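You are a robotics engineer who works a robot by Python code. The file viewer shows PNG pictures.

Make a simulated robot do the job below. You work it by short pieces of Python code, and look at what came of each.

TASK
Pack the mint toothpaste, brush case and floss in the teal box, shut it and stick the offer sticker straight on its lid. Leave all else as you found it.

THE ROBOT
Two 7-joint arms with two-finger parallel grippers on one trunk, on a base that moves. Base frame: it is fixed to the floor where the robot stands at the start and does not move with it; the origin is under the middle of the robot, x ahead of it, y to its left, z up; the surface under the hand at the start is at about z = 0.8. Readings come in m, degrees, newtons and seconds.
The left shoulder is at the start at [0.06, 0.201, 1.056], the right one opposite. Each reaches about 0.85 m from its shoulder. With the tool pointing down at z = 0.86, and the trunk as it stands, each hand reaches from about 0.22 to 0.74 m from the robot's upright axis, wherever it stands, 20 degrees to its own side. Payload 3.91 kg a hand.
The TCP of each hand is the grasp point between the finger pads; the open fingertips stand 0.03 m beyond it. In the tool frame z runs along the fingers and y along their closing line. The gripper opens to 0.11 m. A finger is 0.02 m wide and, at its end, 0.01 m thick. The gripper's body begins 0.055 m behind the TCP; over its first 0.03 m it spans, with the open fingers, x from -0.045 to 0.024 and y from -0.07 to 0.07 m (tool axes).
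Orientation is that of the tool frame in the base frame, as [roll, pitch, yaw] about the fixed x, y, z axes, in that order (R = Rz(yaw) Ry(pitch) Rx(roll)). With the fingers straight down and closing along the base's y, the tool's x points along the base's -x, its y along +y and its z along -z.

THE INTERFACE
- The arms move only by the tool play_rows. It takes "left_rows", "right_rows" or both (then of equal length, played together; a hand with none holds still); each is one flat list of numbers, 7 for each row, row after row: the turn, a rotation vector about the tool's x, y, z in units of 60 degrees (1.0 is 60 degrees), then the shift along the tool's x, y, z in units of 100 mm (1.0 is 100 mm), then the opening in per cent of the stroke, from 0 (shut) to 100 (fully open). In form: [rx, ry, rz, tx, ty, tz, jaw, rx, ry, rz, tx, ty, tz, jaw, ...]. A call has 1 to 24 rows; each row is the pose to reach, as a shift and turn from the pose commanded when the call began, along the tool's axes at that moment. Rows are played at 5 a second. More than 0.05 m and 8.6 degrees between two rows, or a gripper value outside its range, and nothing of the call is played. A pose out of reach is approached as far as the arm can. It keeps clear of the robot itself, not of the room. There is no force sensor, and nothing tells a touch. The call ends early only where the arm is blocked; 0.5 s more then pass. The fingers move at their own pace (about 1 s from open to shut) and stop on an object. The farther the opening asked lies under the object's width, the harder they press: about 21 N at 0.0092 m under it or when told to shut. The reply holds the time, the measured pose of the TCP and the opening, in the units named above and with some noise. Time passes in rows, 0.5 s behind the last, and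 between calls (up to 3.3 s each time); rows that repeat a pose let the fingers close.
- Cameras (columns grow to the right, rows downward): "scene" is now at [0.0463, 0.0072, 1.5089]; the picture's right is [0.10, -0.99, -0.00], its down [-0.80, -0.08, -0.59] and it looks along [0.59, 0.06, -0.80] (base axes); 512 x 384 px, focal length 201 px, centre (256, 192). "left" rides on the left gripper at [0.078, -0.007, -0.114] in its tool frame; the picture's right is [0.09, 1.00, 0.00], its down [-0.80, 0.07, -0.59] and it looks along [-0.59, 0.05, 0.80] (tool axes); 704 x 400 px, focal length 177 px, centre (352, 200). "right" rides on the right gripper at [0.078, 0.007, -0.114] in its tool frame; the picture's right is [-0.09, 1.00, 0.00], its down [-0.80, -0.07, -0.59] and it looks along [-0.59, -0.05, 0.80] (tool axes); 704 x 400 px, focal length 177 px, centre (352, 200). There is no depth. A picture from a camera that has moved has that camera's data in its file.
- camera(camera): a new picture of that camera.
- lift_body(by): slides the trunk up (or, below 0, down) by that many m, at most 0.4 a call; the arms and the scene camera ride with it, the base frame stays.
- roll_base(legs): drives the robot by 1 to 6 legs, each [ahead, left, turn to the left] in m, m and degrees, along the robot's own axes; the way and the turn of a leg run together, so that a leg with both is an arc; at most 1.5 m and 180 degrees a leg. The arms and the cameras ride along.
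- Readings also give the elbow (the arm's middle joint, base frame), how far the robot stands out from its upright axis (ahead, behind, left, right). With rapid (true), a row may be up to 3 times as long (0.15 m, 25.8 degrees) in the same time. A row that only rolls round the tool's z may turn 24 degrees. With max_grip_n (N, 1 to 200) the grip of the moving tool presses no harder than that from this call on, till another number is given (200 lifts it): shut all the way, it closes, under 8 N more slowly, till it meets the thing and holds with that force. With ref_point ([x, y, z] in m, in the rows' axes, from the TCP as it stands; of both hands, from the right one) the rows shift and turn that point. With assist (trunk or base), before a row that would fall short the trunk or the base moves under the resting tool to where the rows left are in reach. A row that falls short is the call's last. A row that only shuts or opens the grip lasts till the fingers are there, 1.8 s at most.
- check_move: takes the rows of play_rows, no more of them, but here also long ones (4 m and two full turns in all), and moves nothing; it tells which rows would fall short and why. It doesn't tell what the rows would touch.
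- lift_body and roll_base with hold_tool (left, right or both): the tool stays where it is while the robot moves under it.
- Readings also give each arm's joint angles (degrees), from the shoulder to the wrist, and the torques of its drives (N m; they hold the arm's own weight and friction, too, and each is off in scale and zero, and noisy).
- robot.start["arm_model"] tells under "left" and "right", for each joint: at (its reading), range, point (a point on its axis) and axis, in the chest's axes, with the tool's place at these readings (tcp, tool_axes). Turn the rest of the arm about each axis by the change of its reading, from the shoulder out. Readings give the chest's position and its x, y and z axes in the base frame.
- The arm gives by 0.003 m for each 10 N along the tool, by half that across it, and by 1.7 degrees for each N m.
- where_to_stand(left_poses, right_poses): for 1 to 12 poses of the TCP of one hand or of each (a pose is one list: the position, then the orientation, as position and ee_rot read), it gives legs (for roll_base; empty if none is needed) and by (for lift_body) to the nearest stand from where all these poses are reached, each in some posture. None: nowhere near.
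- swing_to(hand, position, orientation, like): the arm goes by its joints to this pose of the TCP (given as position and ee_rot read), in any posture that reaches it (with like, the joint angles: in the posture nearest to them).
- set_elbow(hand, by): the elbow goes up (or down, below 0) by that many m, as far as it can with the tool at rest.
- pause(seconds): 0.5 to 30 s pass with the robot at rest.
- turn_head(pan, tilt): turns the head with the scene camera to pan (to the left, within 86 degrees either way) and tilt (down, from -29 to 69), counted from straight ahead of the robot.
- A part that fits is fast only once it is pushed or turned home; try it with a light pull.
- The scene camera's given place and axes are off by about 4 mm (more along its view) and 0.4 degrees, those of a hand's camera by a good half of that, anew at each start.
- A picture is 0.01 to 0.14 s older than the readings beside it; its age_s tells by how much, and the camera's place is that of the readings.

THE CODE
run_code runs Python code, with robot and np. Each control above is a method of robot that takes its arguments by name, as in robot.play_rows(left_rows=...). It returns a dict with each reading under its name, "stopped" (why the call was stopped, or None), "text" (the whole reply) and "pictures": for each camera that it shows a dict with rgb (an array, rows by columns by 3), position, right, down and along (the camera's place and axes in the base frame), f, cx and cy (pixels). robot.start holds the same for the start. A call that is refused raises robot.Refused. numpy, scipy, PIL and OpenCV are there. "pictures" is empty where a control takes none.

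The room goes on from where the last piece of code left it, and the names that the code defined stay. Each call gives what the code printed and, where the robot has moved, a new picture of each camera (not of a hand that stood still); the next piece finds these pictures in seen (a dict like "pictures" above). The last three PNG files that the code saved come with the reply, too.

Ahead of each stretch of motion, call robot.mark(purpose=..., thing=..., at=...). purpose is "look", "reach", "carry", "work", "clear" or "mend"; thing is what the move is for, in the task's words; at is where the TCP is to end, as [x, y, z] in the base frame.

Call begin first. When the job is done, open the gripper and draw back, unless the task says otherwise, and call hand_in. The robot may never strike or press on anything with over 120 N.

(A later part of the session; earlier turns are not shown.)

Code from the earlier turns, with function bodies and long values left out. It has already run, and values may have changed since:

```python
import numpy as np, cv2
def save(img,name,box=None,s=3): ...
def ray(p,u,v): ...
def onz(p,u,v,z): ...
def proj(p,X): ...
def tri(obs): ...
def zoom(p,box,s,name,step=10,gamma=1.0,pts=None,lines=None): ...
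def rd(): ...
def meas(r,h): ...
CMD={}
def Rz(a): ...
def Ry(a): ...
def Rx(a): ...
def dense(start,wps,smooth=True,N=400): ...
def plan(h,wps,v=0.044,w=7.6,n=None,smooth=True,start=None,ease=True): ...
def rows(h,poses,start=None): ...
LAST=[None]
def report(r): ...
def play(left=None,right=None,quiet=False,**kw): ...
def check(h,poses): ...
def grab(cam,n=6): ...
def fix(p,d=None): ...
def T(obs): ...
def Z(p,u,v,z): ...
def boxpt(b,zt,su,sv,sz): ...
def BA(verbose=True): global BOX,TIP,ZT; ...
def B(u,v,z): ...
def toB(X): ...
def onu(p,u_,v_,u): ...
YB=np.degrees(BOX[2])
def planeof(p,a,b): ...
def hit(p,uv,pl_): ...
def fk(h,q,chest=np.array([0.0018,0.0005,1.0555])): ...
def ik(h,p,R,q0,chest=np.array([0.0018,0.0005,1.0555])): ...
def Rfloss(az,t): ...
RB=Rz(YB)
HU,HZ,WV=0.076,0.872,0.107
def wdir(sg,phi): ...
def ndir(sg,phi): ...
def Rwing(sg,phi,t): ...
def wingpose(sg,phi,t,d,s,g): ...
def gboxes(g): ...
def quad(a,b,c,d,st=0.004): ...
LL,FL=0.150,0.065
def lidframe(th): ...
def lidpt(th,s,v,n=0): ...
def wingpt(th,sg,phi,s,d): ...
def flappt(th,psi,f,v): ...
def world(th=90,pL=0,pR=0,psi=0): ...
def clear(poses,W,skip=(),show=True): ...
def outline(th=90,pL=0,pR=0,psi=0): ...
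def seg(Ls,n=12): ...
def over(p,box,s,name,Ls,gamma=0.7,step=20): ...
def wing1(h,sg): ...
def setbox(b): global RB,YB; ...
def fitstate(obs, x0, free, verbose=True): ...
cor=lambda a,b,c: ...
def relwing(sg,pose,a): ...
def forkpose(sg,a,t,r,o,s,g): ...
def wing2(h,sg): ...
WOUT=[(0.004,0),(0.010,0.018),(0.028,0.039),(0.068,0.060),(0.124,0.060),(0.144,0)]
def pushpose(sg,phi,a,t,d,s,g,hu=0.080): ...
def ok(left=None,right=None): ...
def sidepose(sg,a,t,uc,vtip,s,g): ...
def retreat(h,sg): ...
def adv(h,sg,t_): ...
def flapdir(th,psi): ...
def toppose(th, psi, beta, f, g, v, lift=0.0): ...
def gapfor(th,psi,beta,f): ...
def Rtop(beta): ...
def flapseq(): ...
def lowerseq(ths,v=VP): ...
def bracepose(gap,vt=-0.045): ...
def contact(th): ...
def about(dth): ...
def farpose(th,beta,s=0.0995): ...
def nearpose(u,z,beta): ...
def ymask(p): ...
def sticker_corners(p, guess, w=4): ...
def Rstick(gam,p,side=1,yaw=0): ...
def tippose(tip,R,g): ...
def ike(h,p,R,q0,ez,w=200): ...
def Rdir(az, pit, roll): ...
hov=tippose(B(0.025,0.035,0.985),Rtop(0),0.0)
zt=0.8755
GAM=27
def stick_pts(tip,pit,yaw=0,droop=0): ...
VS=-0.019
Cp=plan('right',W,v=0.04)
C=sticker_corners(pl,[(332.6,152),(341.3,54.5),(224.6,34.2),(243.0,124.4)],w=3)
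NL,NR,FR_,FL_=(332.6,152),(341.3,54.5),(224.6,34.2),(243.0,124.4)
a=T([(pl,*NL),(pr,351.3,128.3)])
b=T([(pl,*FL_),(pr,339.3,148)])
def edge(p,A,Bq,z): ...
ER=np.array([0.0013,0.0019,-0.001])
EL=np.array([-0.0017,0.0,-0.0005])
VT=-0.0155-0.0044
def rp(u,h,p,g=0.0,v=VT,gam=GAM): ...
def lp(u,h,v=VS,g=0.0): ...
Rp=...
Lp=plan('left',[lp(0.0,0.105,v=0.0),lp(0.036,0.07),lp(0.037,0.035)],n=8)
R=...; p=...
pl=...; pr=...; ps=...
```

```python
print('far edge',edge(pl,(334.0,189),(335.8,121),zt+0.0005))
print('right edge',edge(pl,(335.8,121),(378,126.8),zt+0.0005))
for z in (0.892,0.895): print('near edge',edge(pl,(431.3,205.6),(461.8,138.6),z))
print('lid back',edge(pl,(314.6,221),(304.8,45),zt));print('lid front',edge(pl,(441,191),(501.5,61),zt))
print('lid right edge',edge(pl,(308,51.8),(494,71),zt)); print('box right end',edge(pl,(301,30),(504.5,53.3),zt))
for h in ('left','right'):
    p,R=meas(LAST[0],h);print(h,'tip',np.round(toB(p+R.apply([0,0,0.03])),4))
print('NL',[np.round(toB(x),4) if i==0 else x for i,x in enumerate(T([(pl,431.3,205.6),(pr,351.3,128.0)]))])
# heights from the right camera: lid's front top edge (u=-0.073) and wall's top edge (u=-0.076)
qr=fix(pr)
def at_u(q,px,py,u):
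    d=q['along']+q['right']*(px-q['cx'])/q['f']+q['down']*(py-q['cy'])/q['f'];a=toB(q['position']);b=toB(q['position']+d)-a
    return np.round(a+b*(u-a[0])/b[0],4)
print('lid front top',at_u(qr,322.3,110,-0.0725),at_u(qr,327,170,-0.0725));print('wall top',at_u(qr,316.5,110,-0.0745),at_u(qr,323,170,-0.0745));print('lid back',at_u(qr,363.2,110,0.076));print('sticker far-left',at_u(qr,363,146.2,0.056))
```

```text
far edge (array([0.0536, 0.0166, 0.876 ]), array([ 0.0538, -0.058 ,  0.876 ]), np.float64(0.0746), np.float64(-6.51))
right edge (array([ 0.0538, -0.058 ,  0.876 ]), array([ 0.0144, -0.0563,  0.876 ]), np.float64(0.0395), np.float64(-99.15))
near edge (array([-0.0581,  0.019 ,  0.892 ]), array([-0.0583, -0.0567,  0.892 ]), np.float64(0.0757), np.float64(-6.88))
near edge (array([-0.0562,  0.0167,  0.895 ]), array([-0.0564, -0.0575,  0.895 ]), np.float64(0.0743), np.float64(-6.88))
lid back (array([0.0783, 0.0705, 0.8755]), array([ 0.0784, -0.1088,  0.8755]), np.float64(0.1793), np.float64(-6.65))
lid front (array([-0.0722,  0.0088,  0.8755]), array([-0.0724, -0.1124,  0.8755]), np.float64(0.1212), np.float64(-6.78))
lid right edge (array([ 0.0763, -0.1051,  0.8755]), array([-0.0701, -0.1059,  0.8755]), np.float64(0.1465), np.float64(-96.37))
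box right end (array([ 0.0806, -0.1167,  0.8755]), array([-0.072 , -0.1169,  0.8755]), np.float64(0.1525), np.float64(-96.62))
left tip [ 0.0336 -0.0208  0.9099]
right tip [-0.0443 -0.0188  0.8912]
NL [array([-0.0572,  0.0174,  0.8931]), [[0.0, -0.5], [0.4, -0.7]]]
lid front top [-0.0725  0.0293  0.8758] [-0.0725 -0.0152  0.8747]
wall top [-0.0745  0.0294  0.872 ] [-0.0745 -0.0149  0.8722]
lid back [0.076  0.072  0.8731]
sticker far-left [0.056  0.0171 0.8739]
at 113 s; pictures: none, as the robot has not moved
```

```python
EL=meas(LAST[0],'left')[0]-CMD['left'][0];ER=meas(LAST[0],'right')[0]-CMD['right'][0];print(EL,ER)
zl=0.874
def lp(u,z,v=-0.020,g=0.0): return tippose(B(u,v,z)-EL,Rtop(0),g)
pR,RR,_=CMD['right']
Rp=[[pR+RB.apply([0.002,0.0005,-0.0005]),RR,0],[pR+RB.apply([0.004,0.001,-0.001]),RR,0]]
Lp=[lp(0.038,0.897),lp(0.041,0.885),lp(0.042,0.877),lp(0.042,0.873),lp(0.042,0.8715)]
robot.mark(purpose='work',thing='offer sticker',at=[float(x) for x in Lp[-1][0]])
tau0=np.array(LAST[0]['left_joint torques'])
r=play(Lp,Rp)
for h in ('left','right'):
    p,R=meas(LAST[0],h);print(h,'tip',np.round(toB(p+R.apply([0,0,0.03])),4))
pl=grab('left');pr=grab('right');P7=dict(l=pl,r=pr)
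zoom(pl,(270,40,580,240),4,'a.png',step=20)
zoom(pr,(310,110,400,200),11,'b.png',step=10,gamma=0.7)
```

```text
[-0.0053 -0.0015 -0.0011] [-0.0016  0.0033  0.0009]
left [0.4685 0.1388 0.9041] err mm [-5.7 -0.4  1.5] deg [ 0.1 -0.  -0.3] open 0.0 q [-40.0, 64.3, -58.4, 78.2, 34.8, 61.3, 68.2] tau [-5.32, -12.86, -3.13, -4.72, 0.15, -0.07, 0.0]
right [0.3611 0.1393 0.8942] err mm [-0.7  3.7 -2.2] deg [0.  0.4 0.1] open 0.0003 q [7.8, 102.4, 57.0, 114.1, -4.5, -90.9, 12.6] tau [-5.39, -13.23, 6.57, 2.57, -0.98, -0.27, -0.05]
t 113.9 stopped None chest [-0.0889, 0.0003, 1.0548]
left tip [ 0.0415 -0.0189  0.8741]
right tip [-0.0395 -0.0173  0.8871]
at 114 s; pictures: scene, right, left, a.png, b.png
```

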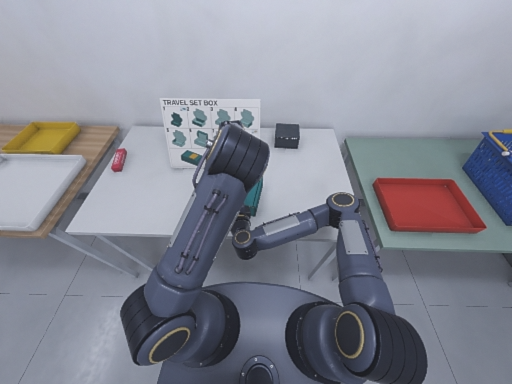

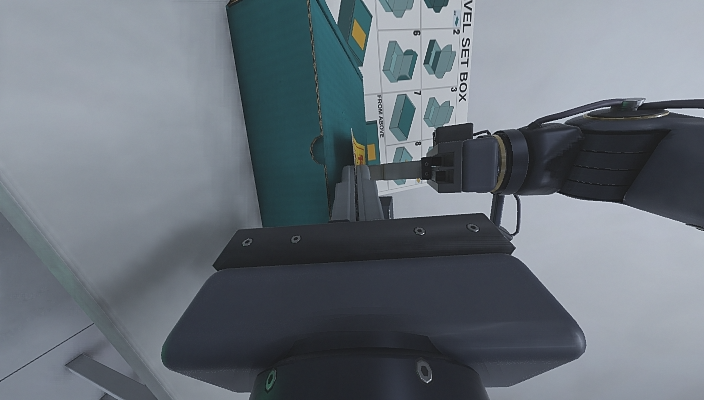

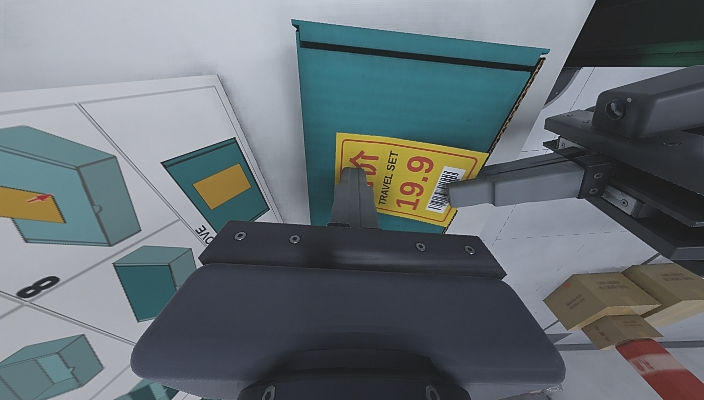

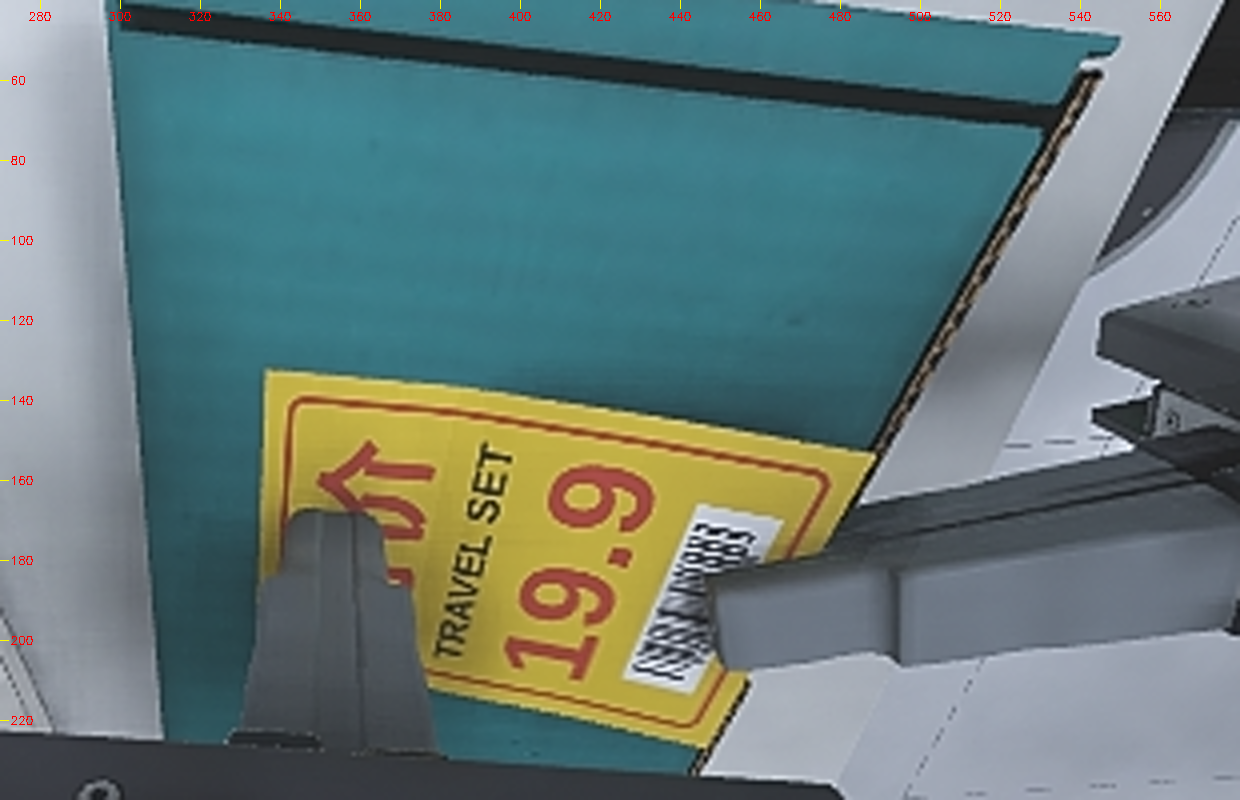

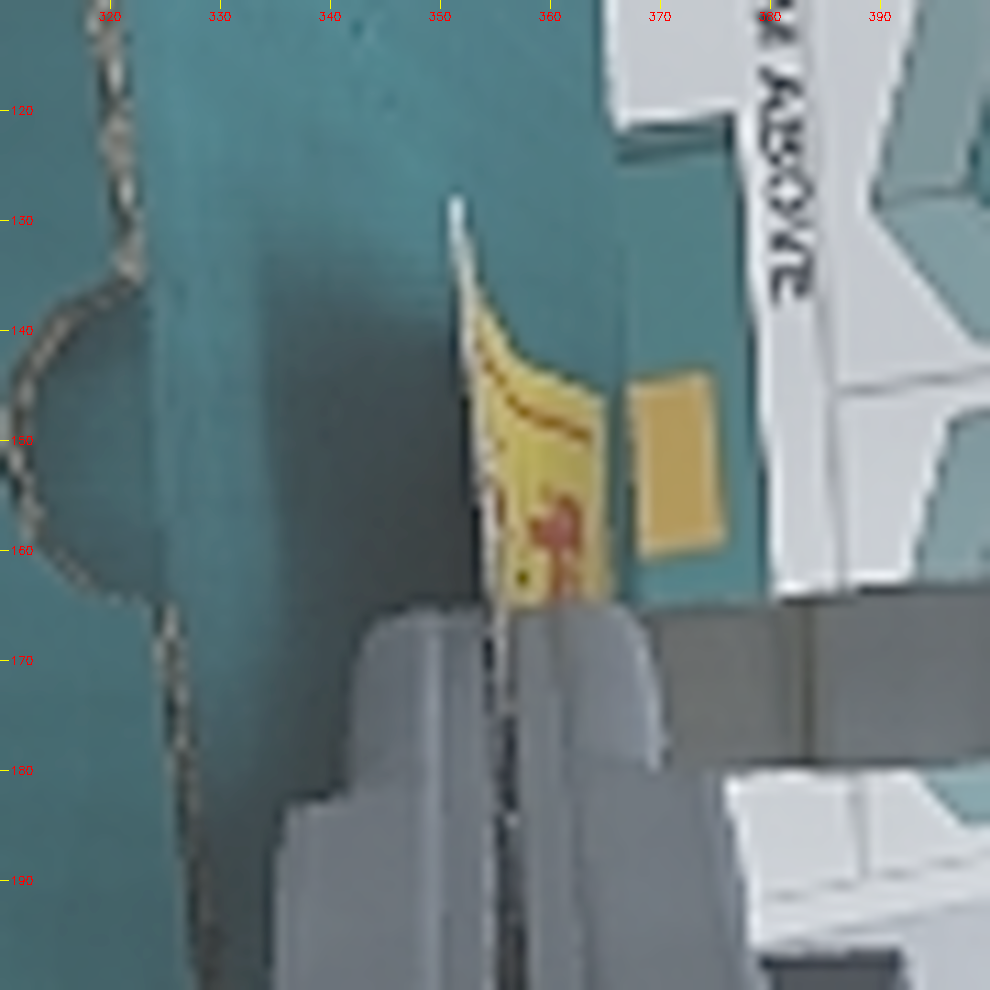

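```python
z2=0.873
print('far edge',edge(pl,(334.4,185),(336.2,132.3),z2))
print('right edge',edge(pl,(336.2,132.3),(375,136.3),z2))
print('lid back',edge(pl,(310.4,224),(297,42),z2));print('lid front',edge(pl,(445,232),(545.3,58.5),z2))
print('lid right edge',edge(pl,(300,47),(530.5,72),z2))
zoom(pr,(200,0,400,230),5,'a.png',step=10,gamma=0.7)
print('wall foot (right cam)',edge(pr,(227.3,10),(260.5,225),0.80))
print('wall top',np.round(toB(Z(pr,310,20,0.872)),4),np.round(toB(Z(pr,327,190,0.872)),4))
```

```text
far edge (array([ 0.0587, -0.0076,  0.873 ]), array([ 0.0587, -0.056 ,  0.873 ]), np.float64(0.0483), np.float64(-6.8))
right edge (array([ 0.0587, -0.056 ,  0.873 ]), array([ 0.0281, -0.0555,  0.873 ]), np.float64(0.0306), np.float64(-97.51))
lid back (array([0.0839, 0.0456, 0.873 ]), array([ 0.0838, -0.1066,  0.873 ]), np.float64(0.1523), np.float64(-6.74))
lid front (array([-0.0705,  0.0454,  0.873 ]), array([-0.0705, -0.1123,  0.873 ]), np.float64(0.1576), np.float64(-6.69))
lid right edge (array([ 0.0823, -0.1045,  0.873 ]), array([-0.066, -0.105,  0.873]), np.float64(0.1482), np.float64(-96.51))
wall foot (right cam) (array([-0.0701,  0.1185,  0.8   ]), array([-0.0723, -0.0594,  0.8   ]), np.float64(0.1779), np.float64(-7.4))
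wall top [-0.0705  0.0895  0.872 ] [-0.0709 -0.0296  0.872 ]
at 114 s; pictures: a.png
```

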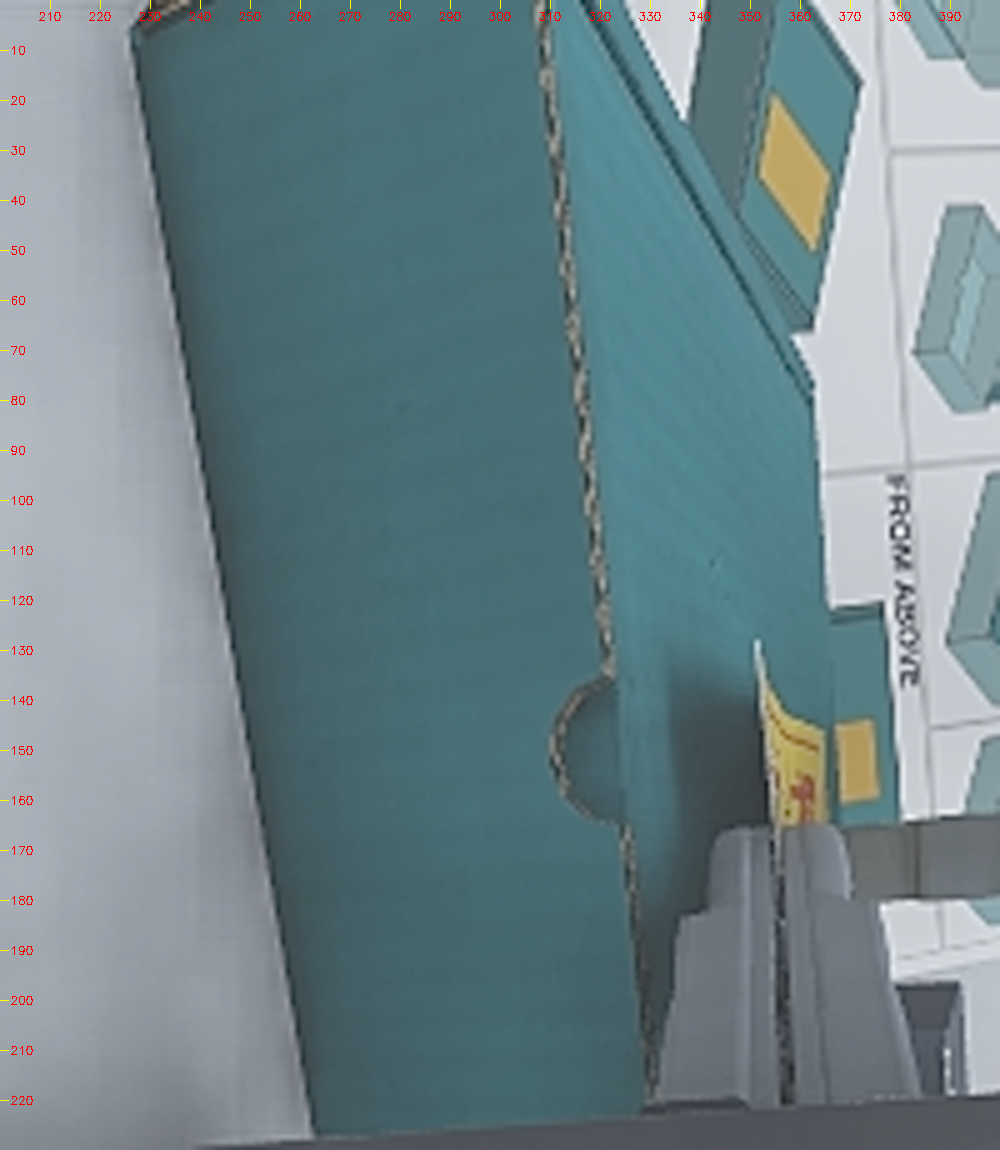

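```python
ER=np.array([-0.0011,0.0035,-0.0008])
def rp(u,z,p,g=0.0,v=-0.016,gam=GAM): return tippose(B(u,v,z)-ER,Rstick(gam,p,-1,YB+0.05),g)
pR,RR,_=CMD['right']
o1=[[pR+[0,0,0.001],RR,0.007],[pR+[0,0,0.003],RR,0.007],[pR+[0,0,0.003],RR,0.007]]
W=[rp(-0.062,0.8925,15,0.007),rp(-0.087,0.890,17,0.007,v=-0.016),rp(-0.088,0.866,21,0.0,v=-0.014),rp(-0.0795,0.857,22,0.0,v=-0.013)]
Rp=o1+plan('right',W,start=o1[-1],v=0.016)
for p,R,g in Rp: print(np.round(toB(p+ER+R.apply([0,0,0.03])),4),round(g,4))
print(ok(None,Rp))
```

```text
[-0.0398 -0.0176  0.8897] 0.007
[-0.0398 -0.0176  0.8917] 0.007
[-0.0398 -0.0176  0.8917] 0.007
[-0.0478 -0.0168  0.8922] 0.007
[-0.0625 -0.016   0.8925] 0.007
[-0.0773 -0.0162  0.8916] 0.007
[-0.0874 -0.0152  0.8847] 0.0047
[-0.0879 -0.0141  0.869 ] 0.0009
[-0.0837 -0.0135  0.86  ] 0.0
[-0.0795 -0.013   0.857 ] 0.0
every row is in reach
True
at 114 s; pictures: scene
```

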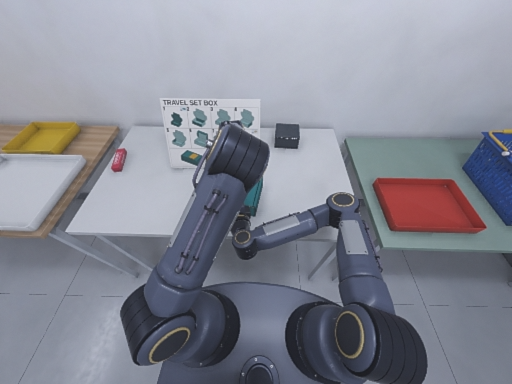

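```python
robot.mark(purpose='clear',thing='offer sticker',at=[float(x) for x in Rp[5][0]])
r=play(None,[[pR+[0,0,0.0012],RR,0.007],[pR+[0,0,0.003],RR,0.007]],quiet=True);print(r['right_opening'])
if r['right_opening']>0.004:
    Rq=[[p,R,0.007 if g>0.006 else 0.0] for p,R,g in Rp[3:]]
    robot.mark(purpose='reach',thing='teal box',at=[float(x) for x in Rq[-1][0]])
    r=play(None,Rq)
    for h in ('left','right'):
        p,R=meas(LAST[0],h);print(h,'tip',np.round(toB(p+R.apply([0,0,0.03])),4))
pl=grab('left');pr=grab('right');P8=dict(l=pl,r=pr)
zoom(pl,(270,40,580,240),4,'a.png',step=20)
zoom(pr,(300,90,420,220),8,'b.png',step=10,gamma=0.7)
```

```text
0.0066
left [0.4685 0.1386 0.9038] err mm [-5.7 -0.6  1.2] deg [ 0.1 -0.1 -0.3] open 0.0 q [-39.9, 64.6, -58.3, 78.3, 35.0, 60.8, 68.1] tau [-4.4, -12.39, -2.84, -3.68, 0.0, -0.17, -0.01]
right [0.3214 0.1457 0.8676] err mm [-2.5  1.  -0.2] deg [-0.   0.1  0.3] open 0.0 q [2.9, 102.3, 53.0, 116.0, 1.9, -95.0, 21.5] tau [-4.7, -12.14, 5.77, 1.68, -1.02, -0.12, 0.07]
t 116.7 stopped None chest [-0.0883, -0.0005, 1.058]
left tip [ 0.0416 -0.0191  0.8738]
right tip [-0.0807 -0.0155  0.8575]
at 117 s; pictures: scene, right, a.png, b.png
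```

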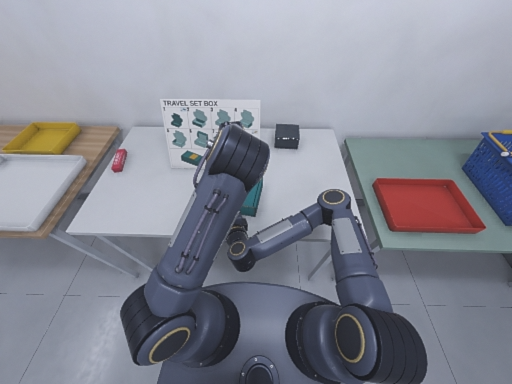

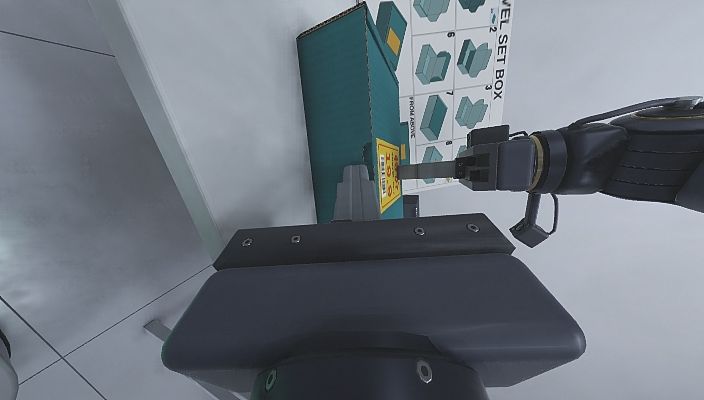

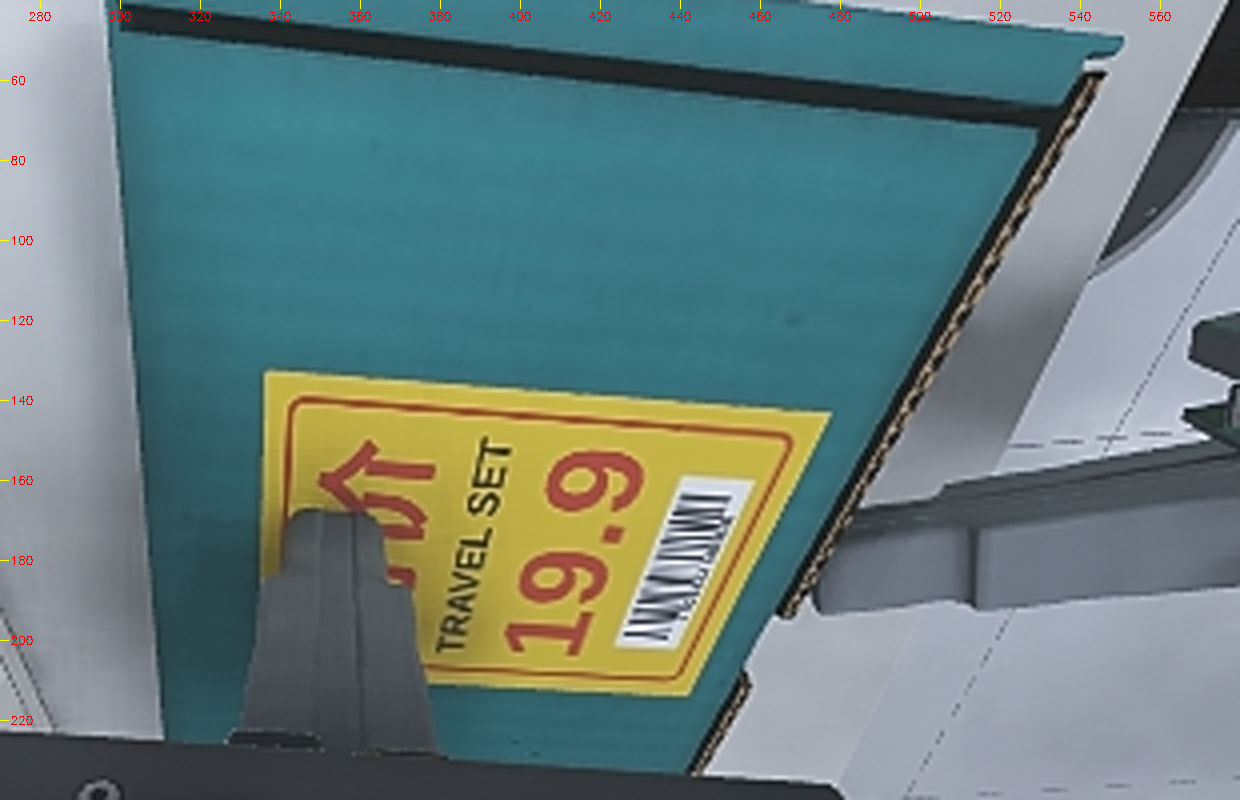

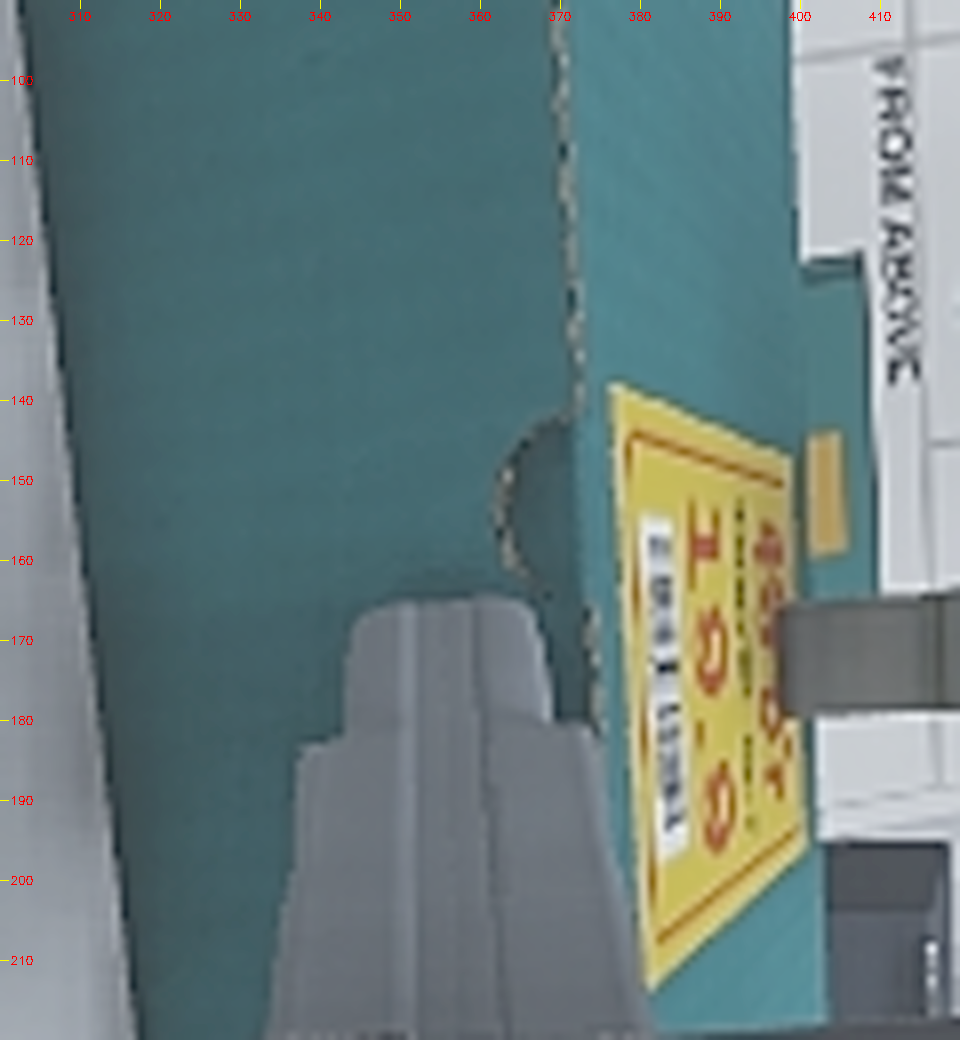

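```python
us=np.linspace(0.042,-0.050,14)[1:]
Lp=[lp(u,np.interp(u,[-0.05,0.042],[0.8688,0.8715])) for u in us]
if ok(Lp,None):
    robot.mark(purpose='work',thing='offer sticker',at=[float(x) for x in Lp[-1][0]])
    r=play(Lp,None)
    for h in ('left','right'):
        p,R=meas(LAST[0],h);print(h,'tip',np.round(toB(p+R.apply([0,0,0.03])),4))
pl=grab('left');pr=grab('right');P9=dict(l=pl,r=pr)
zoom(pl,(150,0,470,240),4,'a.png',step=20)
zoom(pr,(300,90,420,220),8,'b.png',step=10,gamma=0.7)
```

```text
every row is in reach
left [0.3782 0.1494 0.8996] err mm [-4.6 -0.6 -0.3] deg [ 0.2 -0.1 -0.2] open 0.0 q [-49.5, 56.2, -60.4, 101.0, 35.0, 50.0, 62.9] tau [-4.47, -10.71, -2.78, -2.94, -0.22, 0.48, 0.05]
right [0.3212 0.1455 0.8676] err mm [-2.7  0.8 -0.2] deg [-0.   0.1  0.3] open 0.0 q [2.9, 102.1, 53.4, 116.2, 2.2, -95.1, 21.3] tau [-4.39, -12.9, 5.86, 1.39, -1.03, -0.28, 0.03]
t 119.7 stopped None chest [-0.0885, 0.0001, 1.0551]
left tip [-0.0494 -0.0189  0.8696]
right tip [-0.0809 -0.0158  0.8575]
at 120 s; pictures: scene, left, a.png, b.png
```

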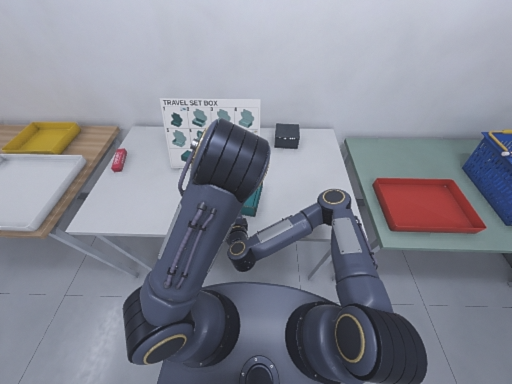

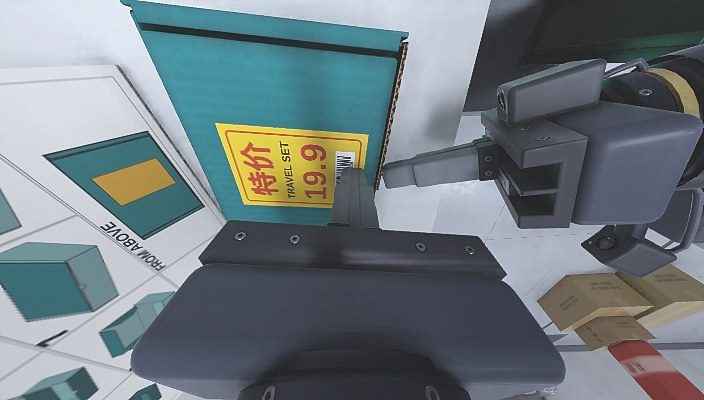

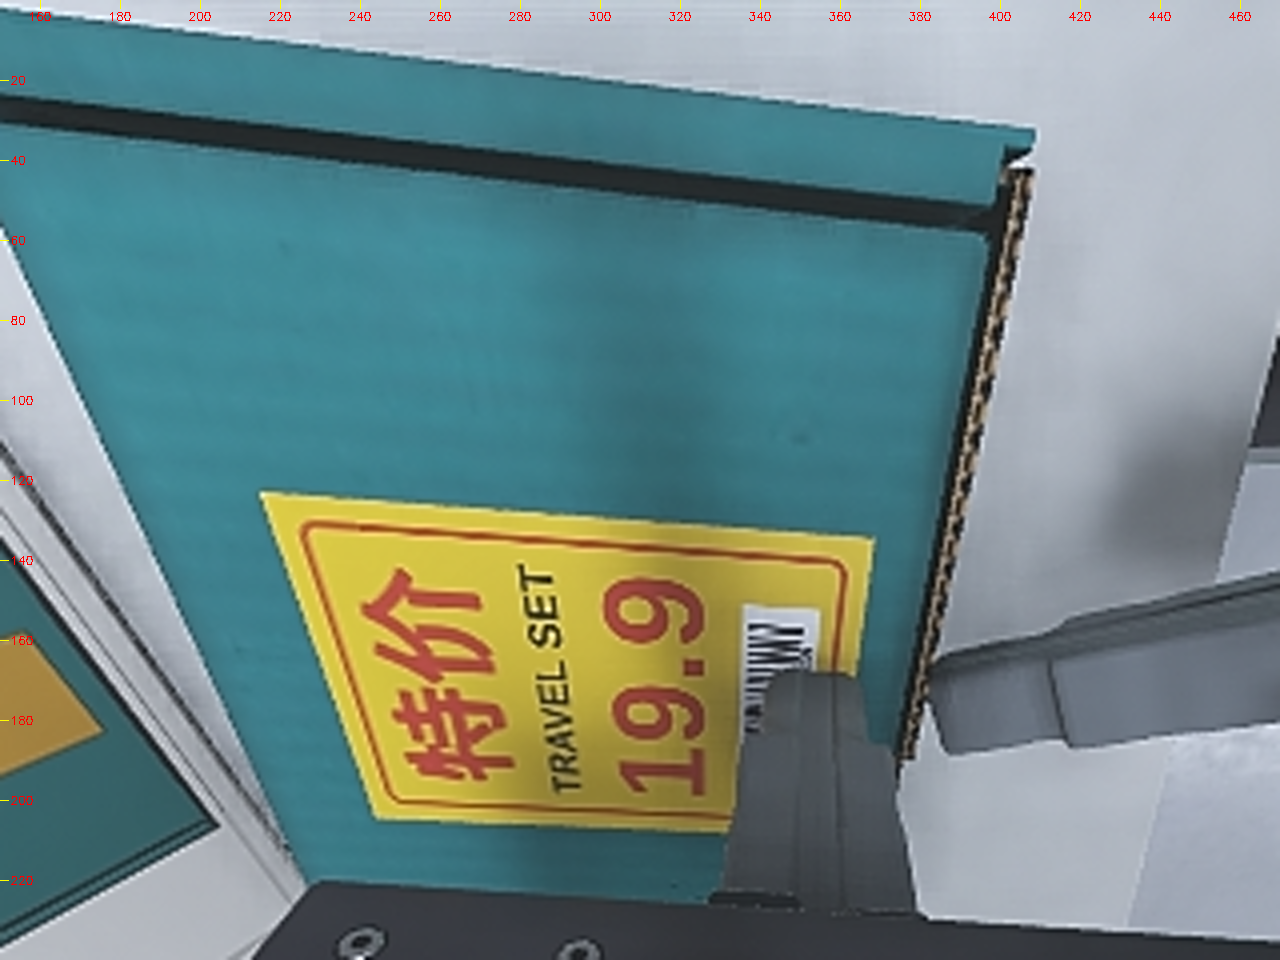

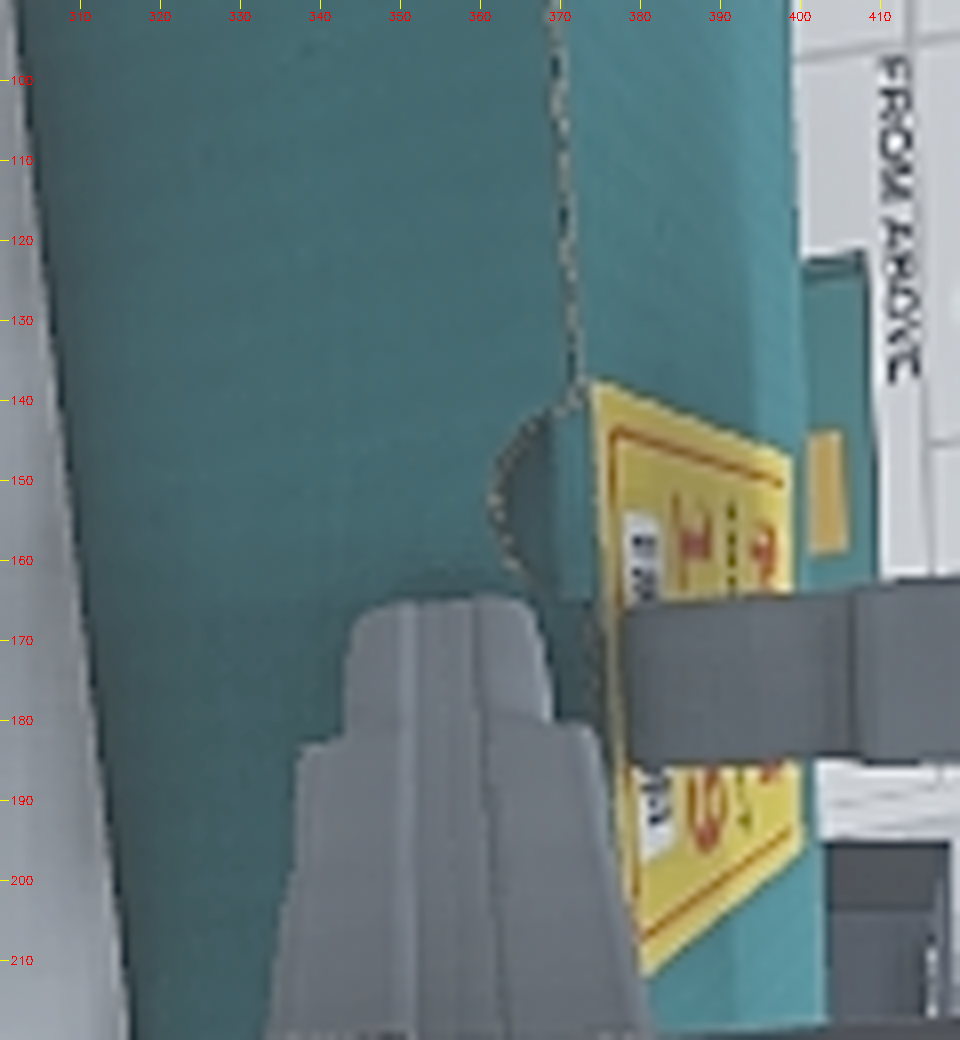

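```python
print('WOUT',WOUT,'FL',FL,'LL',LL,'HZ',HZ,'HU',HU)
qr=fix(pr)
print('wall top',at_u(qr,370.5,110,-0.0725),at_u(qr,372.8,138,-0.0725));print('lid front top',at_u(qr,368.8,150,-0.067),' before',at_u(fix(P8['r']),372.0,150,-0.066))
z3=0.871
print('far edge',edge(pl,(243.6,204.8),(215,122.8),0.8725))
print('near edge',edge(pl,(364.3,167),(368.6,134.6),0.8697))
X1,X2=Z(pl,215,122.8,0.8725),Z(pl,368.6,134.6,0.8697);d=X1-X2;print('right edge',np.round(toB(X1),4),np.round(toB(X2),4),np.linalg.norm(d),np.degrees(np.arctan2(d[1],d[0])))
print('lid back',edge(pl,(226.3,220),(150,56.5),0.8735));print('wall',edge(pl,(379,190),(408.2,42.5),0.872))
X1,X2=Z(pl,150,31,0.8732),Z(pl,397,59,0.8693);d=X1-X2;print('lid right edge',np.round(toB(X1),4),np.round(toB(X2),4),np.degrees(np.arctan2(d[1],d[0])))
```

```text
WOUT [(0.004, 0), (0.01, 0.018), (0.028, 0.039), (0.068, 0.06), (0.124, 0.06), (0.144, 0)] FL 0.065 LL 0.15 HZ 0.872 HU 0.076
wall top [-0.0725  0.0379  0.8728] [-0.0725  0.0142  0.8735]
lid front top [-0.067   0.0049  0.8672]  before [-0.066   0.0049  0.87  ]
far edge (array([0.0582, 0.0214, 0.8725]), array([ 0.0578, -0.056 ,  0.8725]), np.float64(0.0774), np.float64(-6.94))
near edge (array([-0.0568, -0.029 ,  0.8697]), array([-0.0566, -0.0568,  0.8697]), np.float64(0.0278), np.float64(-6.25))
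right edge [ 0.0578 -0.056   0.8725] [-0.0566 -0.0568  0.8697] 0.11449227896263185 -6.31967938502636
lid back (array([0.0815, 0.0433, 0.8735]), array([ 0.0823, -0.0921,  0.8735]), np.float64(0.1354), np.float64(-6.36))
wall (array([-0.0734, -0.0079,  0.872 ]), array([-0.072 , -0.1121,  0.872 ]), np.float64(0.1042), np.float64(-5.94))
lid right edge [ 0.0759 -0.104   0.8732] [-0.0678 -0.1042  0.8693] -6.634326557785732
at 120 s; pictures: none, as the robot has not moved
```

```python
robot.mark(purpose='work',thing='offer sticker',at=[float(x) for x in lp(-0.050,0.8668)[0]])
r=play([lp(-0.050,0.8668)],None,quiet=True)
p,R=meas(r,'left');print('pressed tip',np.round(toB(p+R.apply([0,0,0.03])),4),'err',np.round((p-CMD['left'][0])*1000,1),r['left_joint torques'])
P10=dict(r=grab('right'))
Lp=[lp(-0.050,0.873),lp(-0.050,0.890),lp(-0.050,0.915,v=-0.012),lp(-0.050,0.930,v=-0.004)]
robot.mark(purpose='clear',thing='offer sticker',at=[float(x) for x in Lp[-1][0]])
r=play(Lp,None)
pl=grab('left');pr=grab('right');P11=dict(l=pl,r=pr)
zoom(pl,(170,0,450,230),4,'a.png',step=20)
zoom(P10['r'],(340,110,420,220),8,'b.png',step=10,gamma=0.7)
zoom(pr,(340,110,420,220),8,'c.png',step=10,gamma=0.7)
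```

```text
pressed tip [-0.0495 -0.0189  0.8694] err [-4.7 -0.6  1.5] [-2.88, -8.86, -1.71, -2.55, -0.03, 0.13, -0.06]
left [0.379  0.1654 0.9616] err mm [-5.7 -0.5  0.5] deg [ 0.1  0.1 -0.2] open 0.0 q [-52.9, 50.1, -66.3, 98.4, 29.1, 58.4, 64.8] tau [-3.69, -9.8, -3.26, -4.9, -0.19, 0.2, 0.07]
right [0.3215 0.1457 0.8675] err mm [-2.4  1.  -0.3] deg [-0.   0.1  0.3] open 0.0 q [2.9, 102.1, 53.4, 116.1, 2.2, -95.0, 21.3] tau [-4.85, -12.87, 6.26, 2.01, -1.01, -0.33, 0.02]
t 121.3 stopped None chest [-0.0884, 0.0002, 1.0551]
at 121 s; pictures: scene, left, a.png, b.png, c.png
```

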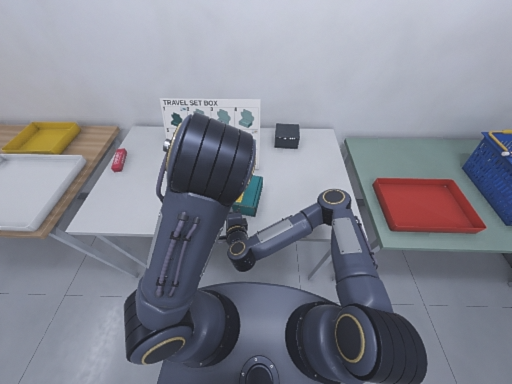

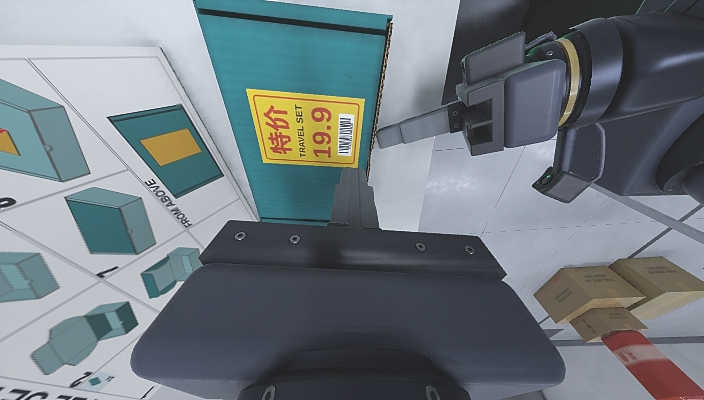

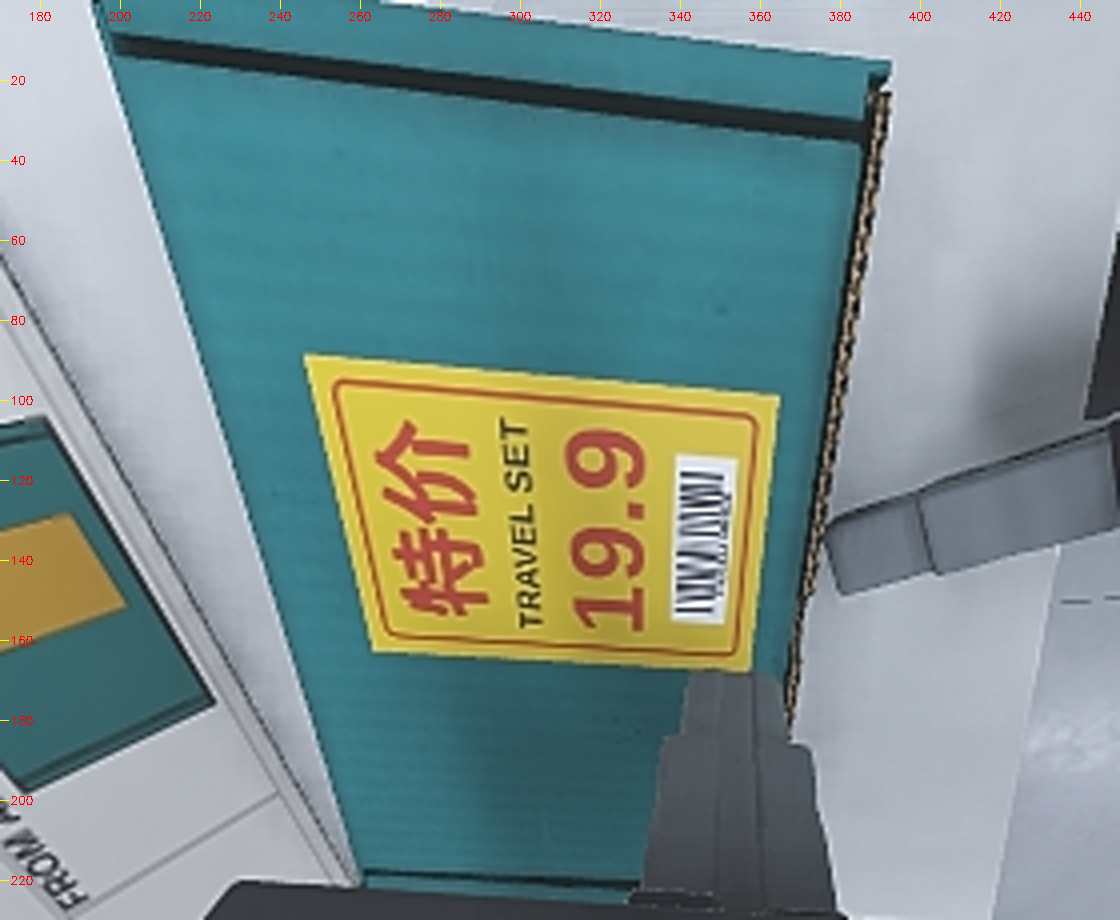

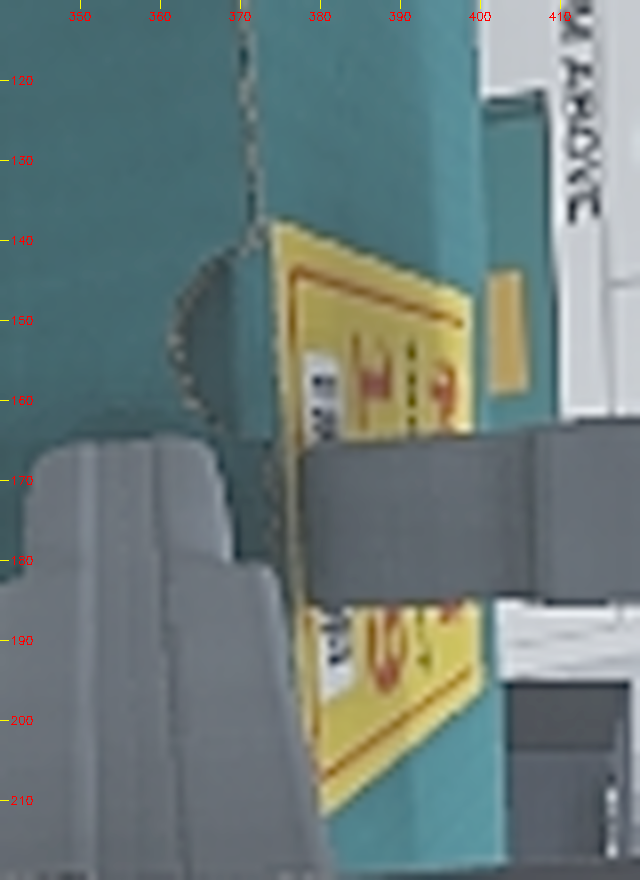

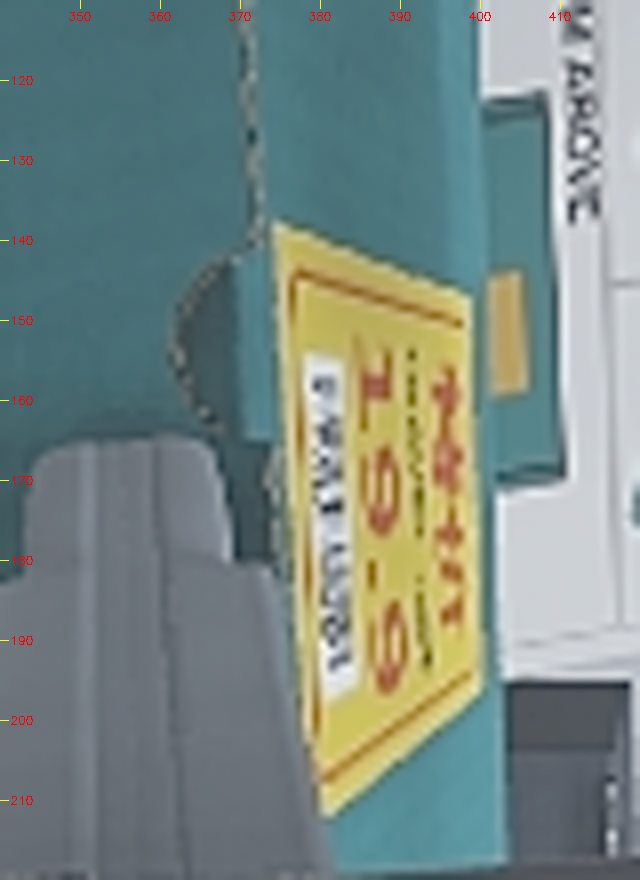

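```python
zs=lambda u:np.interp(u,[-0.05,0.046],[0.8668,0.8706])
app=plan('left',[lp(0.025,0.905,v=-0.016),lp(0.046,0.888),lp(0.046,0.875)],v=0.032)
stroke=[lp(0.046,zs(0.046))]+[lp(u,zs(u)) for u in np.linspace(0.046,-0.046,11)[1:]]
L1=app+stroke
for p,R,g in L1: print(np.round(toB(p+EL+R.apply([0,0,0.03])),4))
print(len(L1),ok(L1,None))
Lend=tippose([0.34,0.34,1.0],Rtop(0),0.08)
L2=plan('left',[lp(-0.046,0.885),lp(-0.046,0.925,v=0.0,g=0.0),Lend],start=L1[-1])
Rend=tippose([0.29,-0.02,0.95],Rstick(GAM+6,25,-1,YB),0.08)
R2=plan('right',[rp(-0.098,0.862,22,0.0,v=-0.02),rp(-0.118,0.895,23,0.0,v=-0.07),Rend],n=len(L2))
for (p,R,g),(p2,R_,g2) in zip(L2,R2): print(np.round(toB(p+EL+R.apply([0,0,0.03])),3),round(g,3),np.round(toB(p2+R_.apply([0,0,0.03])),3),round(g2,3))
print(ok(L2,R2))
```

```text
[-0.0357 -0.0061  0.9281]
[-0.0105 -0.01    0.9212]
[ 0.0136 -0.014   0.9108]
[ 0.0368 -0.0182  0.8987]
[ 0.046  -0.02    0.8843]
[ 0.046 -0.02   0.875]
[ 0.046  -0.02    0.8706]
[ 0.0368 -0.02    0.8702]
[ 0.0276 -0.02    0.8699]
[ 0.0184 -0.02    0.8695]
[ 0.0092 -0.02    0.8691]
[-0.     -0.02    0.8688]
[-0.0092 -0.02    0.8684]
[-0.0184 -0.02    0.8681]
[-0.0276 -0.02    0.8677]
[-0.0368 -0.02    0.8673]
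[-0.046 -0.02   0.867]
every row is in reach
17 True
[-0.046 -0.02   0.889] 0.0 [-0.095 -0.022  0.862] 0.0
[-0.046 -0.001  0.924] 0.0 [-0.111 -0.046  0.879] 0.0
[-0.052  0.027  0.95 ] 0.018 [-0.117 -0.075  0.896] 0.001
[-0.063  0.059  0.972] 0.036 [-0.119 -0.104  0.912] 0.02
[-0.078  0.092  0.987] 0.052 [-0.12  -0.134  0.927] 0.039
[-0.095  0.127  0.996] 0.066 [-0.12  -0.164  0.94 ] 0.059
[-0.108  0.151  0.999] 0.076 [-0.118 -0.186  0.947] 0.073
[-0.115  0.164  0.999] 0.08 [-0.117 -0.198  0.95 ] 0.08
right hand would fall short: row 8 (row 8: joint 4 at its end (1 is at the shoulder); short by 0.012 m and 1.0 degrees; the last pose is in reach with the trunk moved by 0.05 m; with assist the robot looks for a place from which the rows are in reach)
False
at 121 s; pictures: scene
```

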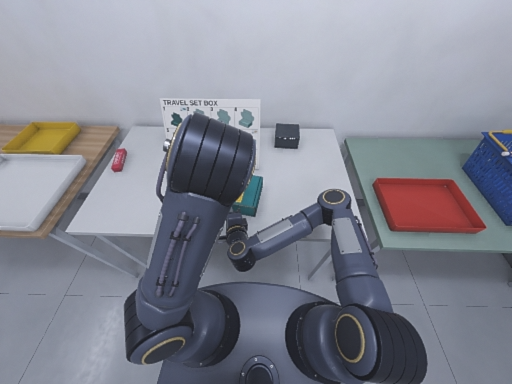

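```python
Rend=tippose([0.335,-0.06,0.95],Rstick(GAM+18,25,-1,YB),0.08)
R2=plan('right',[rp(-0.098,0.862,22,0.0,v=-0.02),rp(-0.112,0.895,23,0.0,v=-0.08,gam=GAM+5),Rend],n=9)
R2=[[p,R,g if g>0.004 else 0.0] for p,R,g in R2]
L2=plan('left',[lp(-0.046,0.885),lp(-0.046,0.925,v=0.0,g=0.0),Lend],start=L1[-1],n=9)
for (p,R,g),(p2,R_,g2) in zip(L2,R2): print(np.round(toB(p+EL+R.apply([0,0,0.03])),3),round(g,3),np.round(toB(p2+R_.apply([0,0,0.03])),3),round(g2,3))
if ok(L2,R2):
    robot.mark(purpose='work',thing='offer sticker',at=[float(x) for x in L1[-1][0]])
    r=play(L1,None)
    p,R=meas(r,'left');print('tip',np.round(toB(p+R.apply([0,0,0.03])),4))
    P12=dict(l=grab('left'),r=grab('right'))
    zoom(P12['l'],(150,0,470,240),4,'a.png',step=20)
    zoom(P12['r'],(300,90,420,220),8,'b.png',step=10,gamma=0.7)
```

```text
[-0.046 -0.02   0.886] 0.0 [-0.095 -0.023  0.862] 0.0
[-0.046 -0.006  0.917] 0.0 [-0.108 -0.049  0.879] 0.0
[-0.049  0.017  0.942] 0.012 [-0.111 -0.079  0.894] 0.0
[-0.057  0.044  0.963] 0.028 [-0.108 -0.11   0.908] 0.015
[-0.069  0.072  0.979] 0.043 [-0.103 -0.141  0.92 ] 0.032
[-0.082  0.102  0.99 ] 0.056 [-0.095 -0.171  0.932] 0.048
[-0.098  0.132  0.997] 0.068 [-0.084 -0.202  0.942] 0.064
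[-0.109  0.153  0.999] 0.076 [-0.074 -0.222  0.948] 0.075
[-0.115  0.164  0.999] 0.08 [-0.068 -0.232  0.95 ] 0.08
every row is in reach
left [0.3854 0.1478 0.9006] err mm [-1.4 -1.7  2.5] deg [-0.1 -0.5 -0.1] open 0.0 q [-49.1, 56.5, -60.2, 100.0, 35.2, 50.1, 63.0] tau [-3.49, -9.16, -2.06, -0.46, -0.57, 1.19, -0.02]
right [0.3202 0.1457 0.867 ] err mm [-3.7  1.  -0.8] deg [-0.2  0.2  0.3] open 0.0 q [2.9, 102.2, 53.4, 116.3, 2.3, -95.2, 21.3] tau [-3.62, -13.79, 6.21, 0.54, -1.08, -0.62, 0.04]
t 125.1 stopped None chest [-0.0885, 0.0, 1.0548]
tip [-0.0418 -0.0197  0.8706]
at 125 s; pictures: scene, left, a.png, b.png
```

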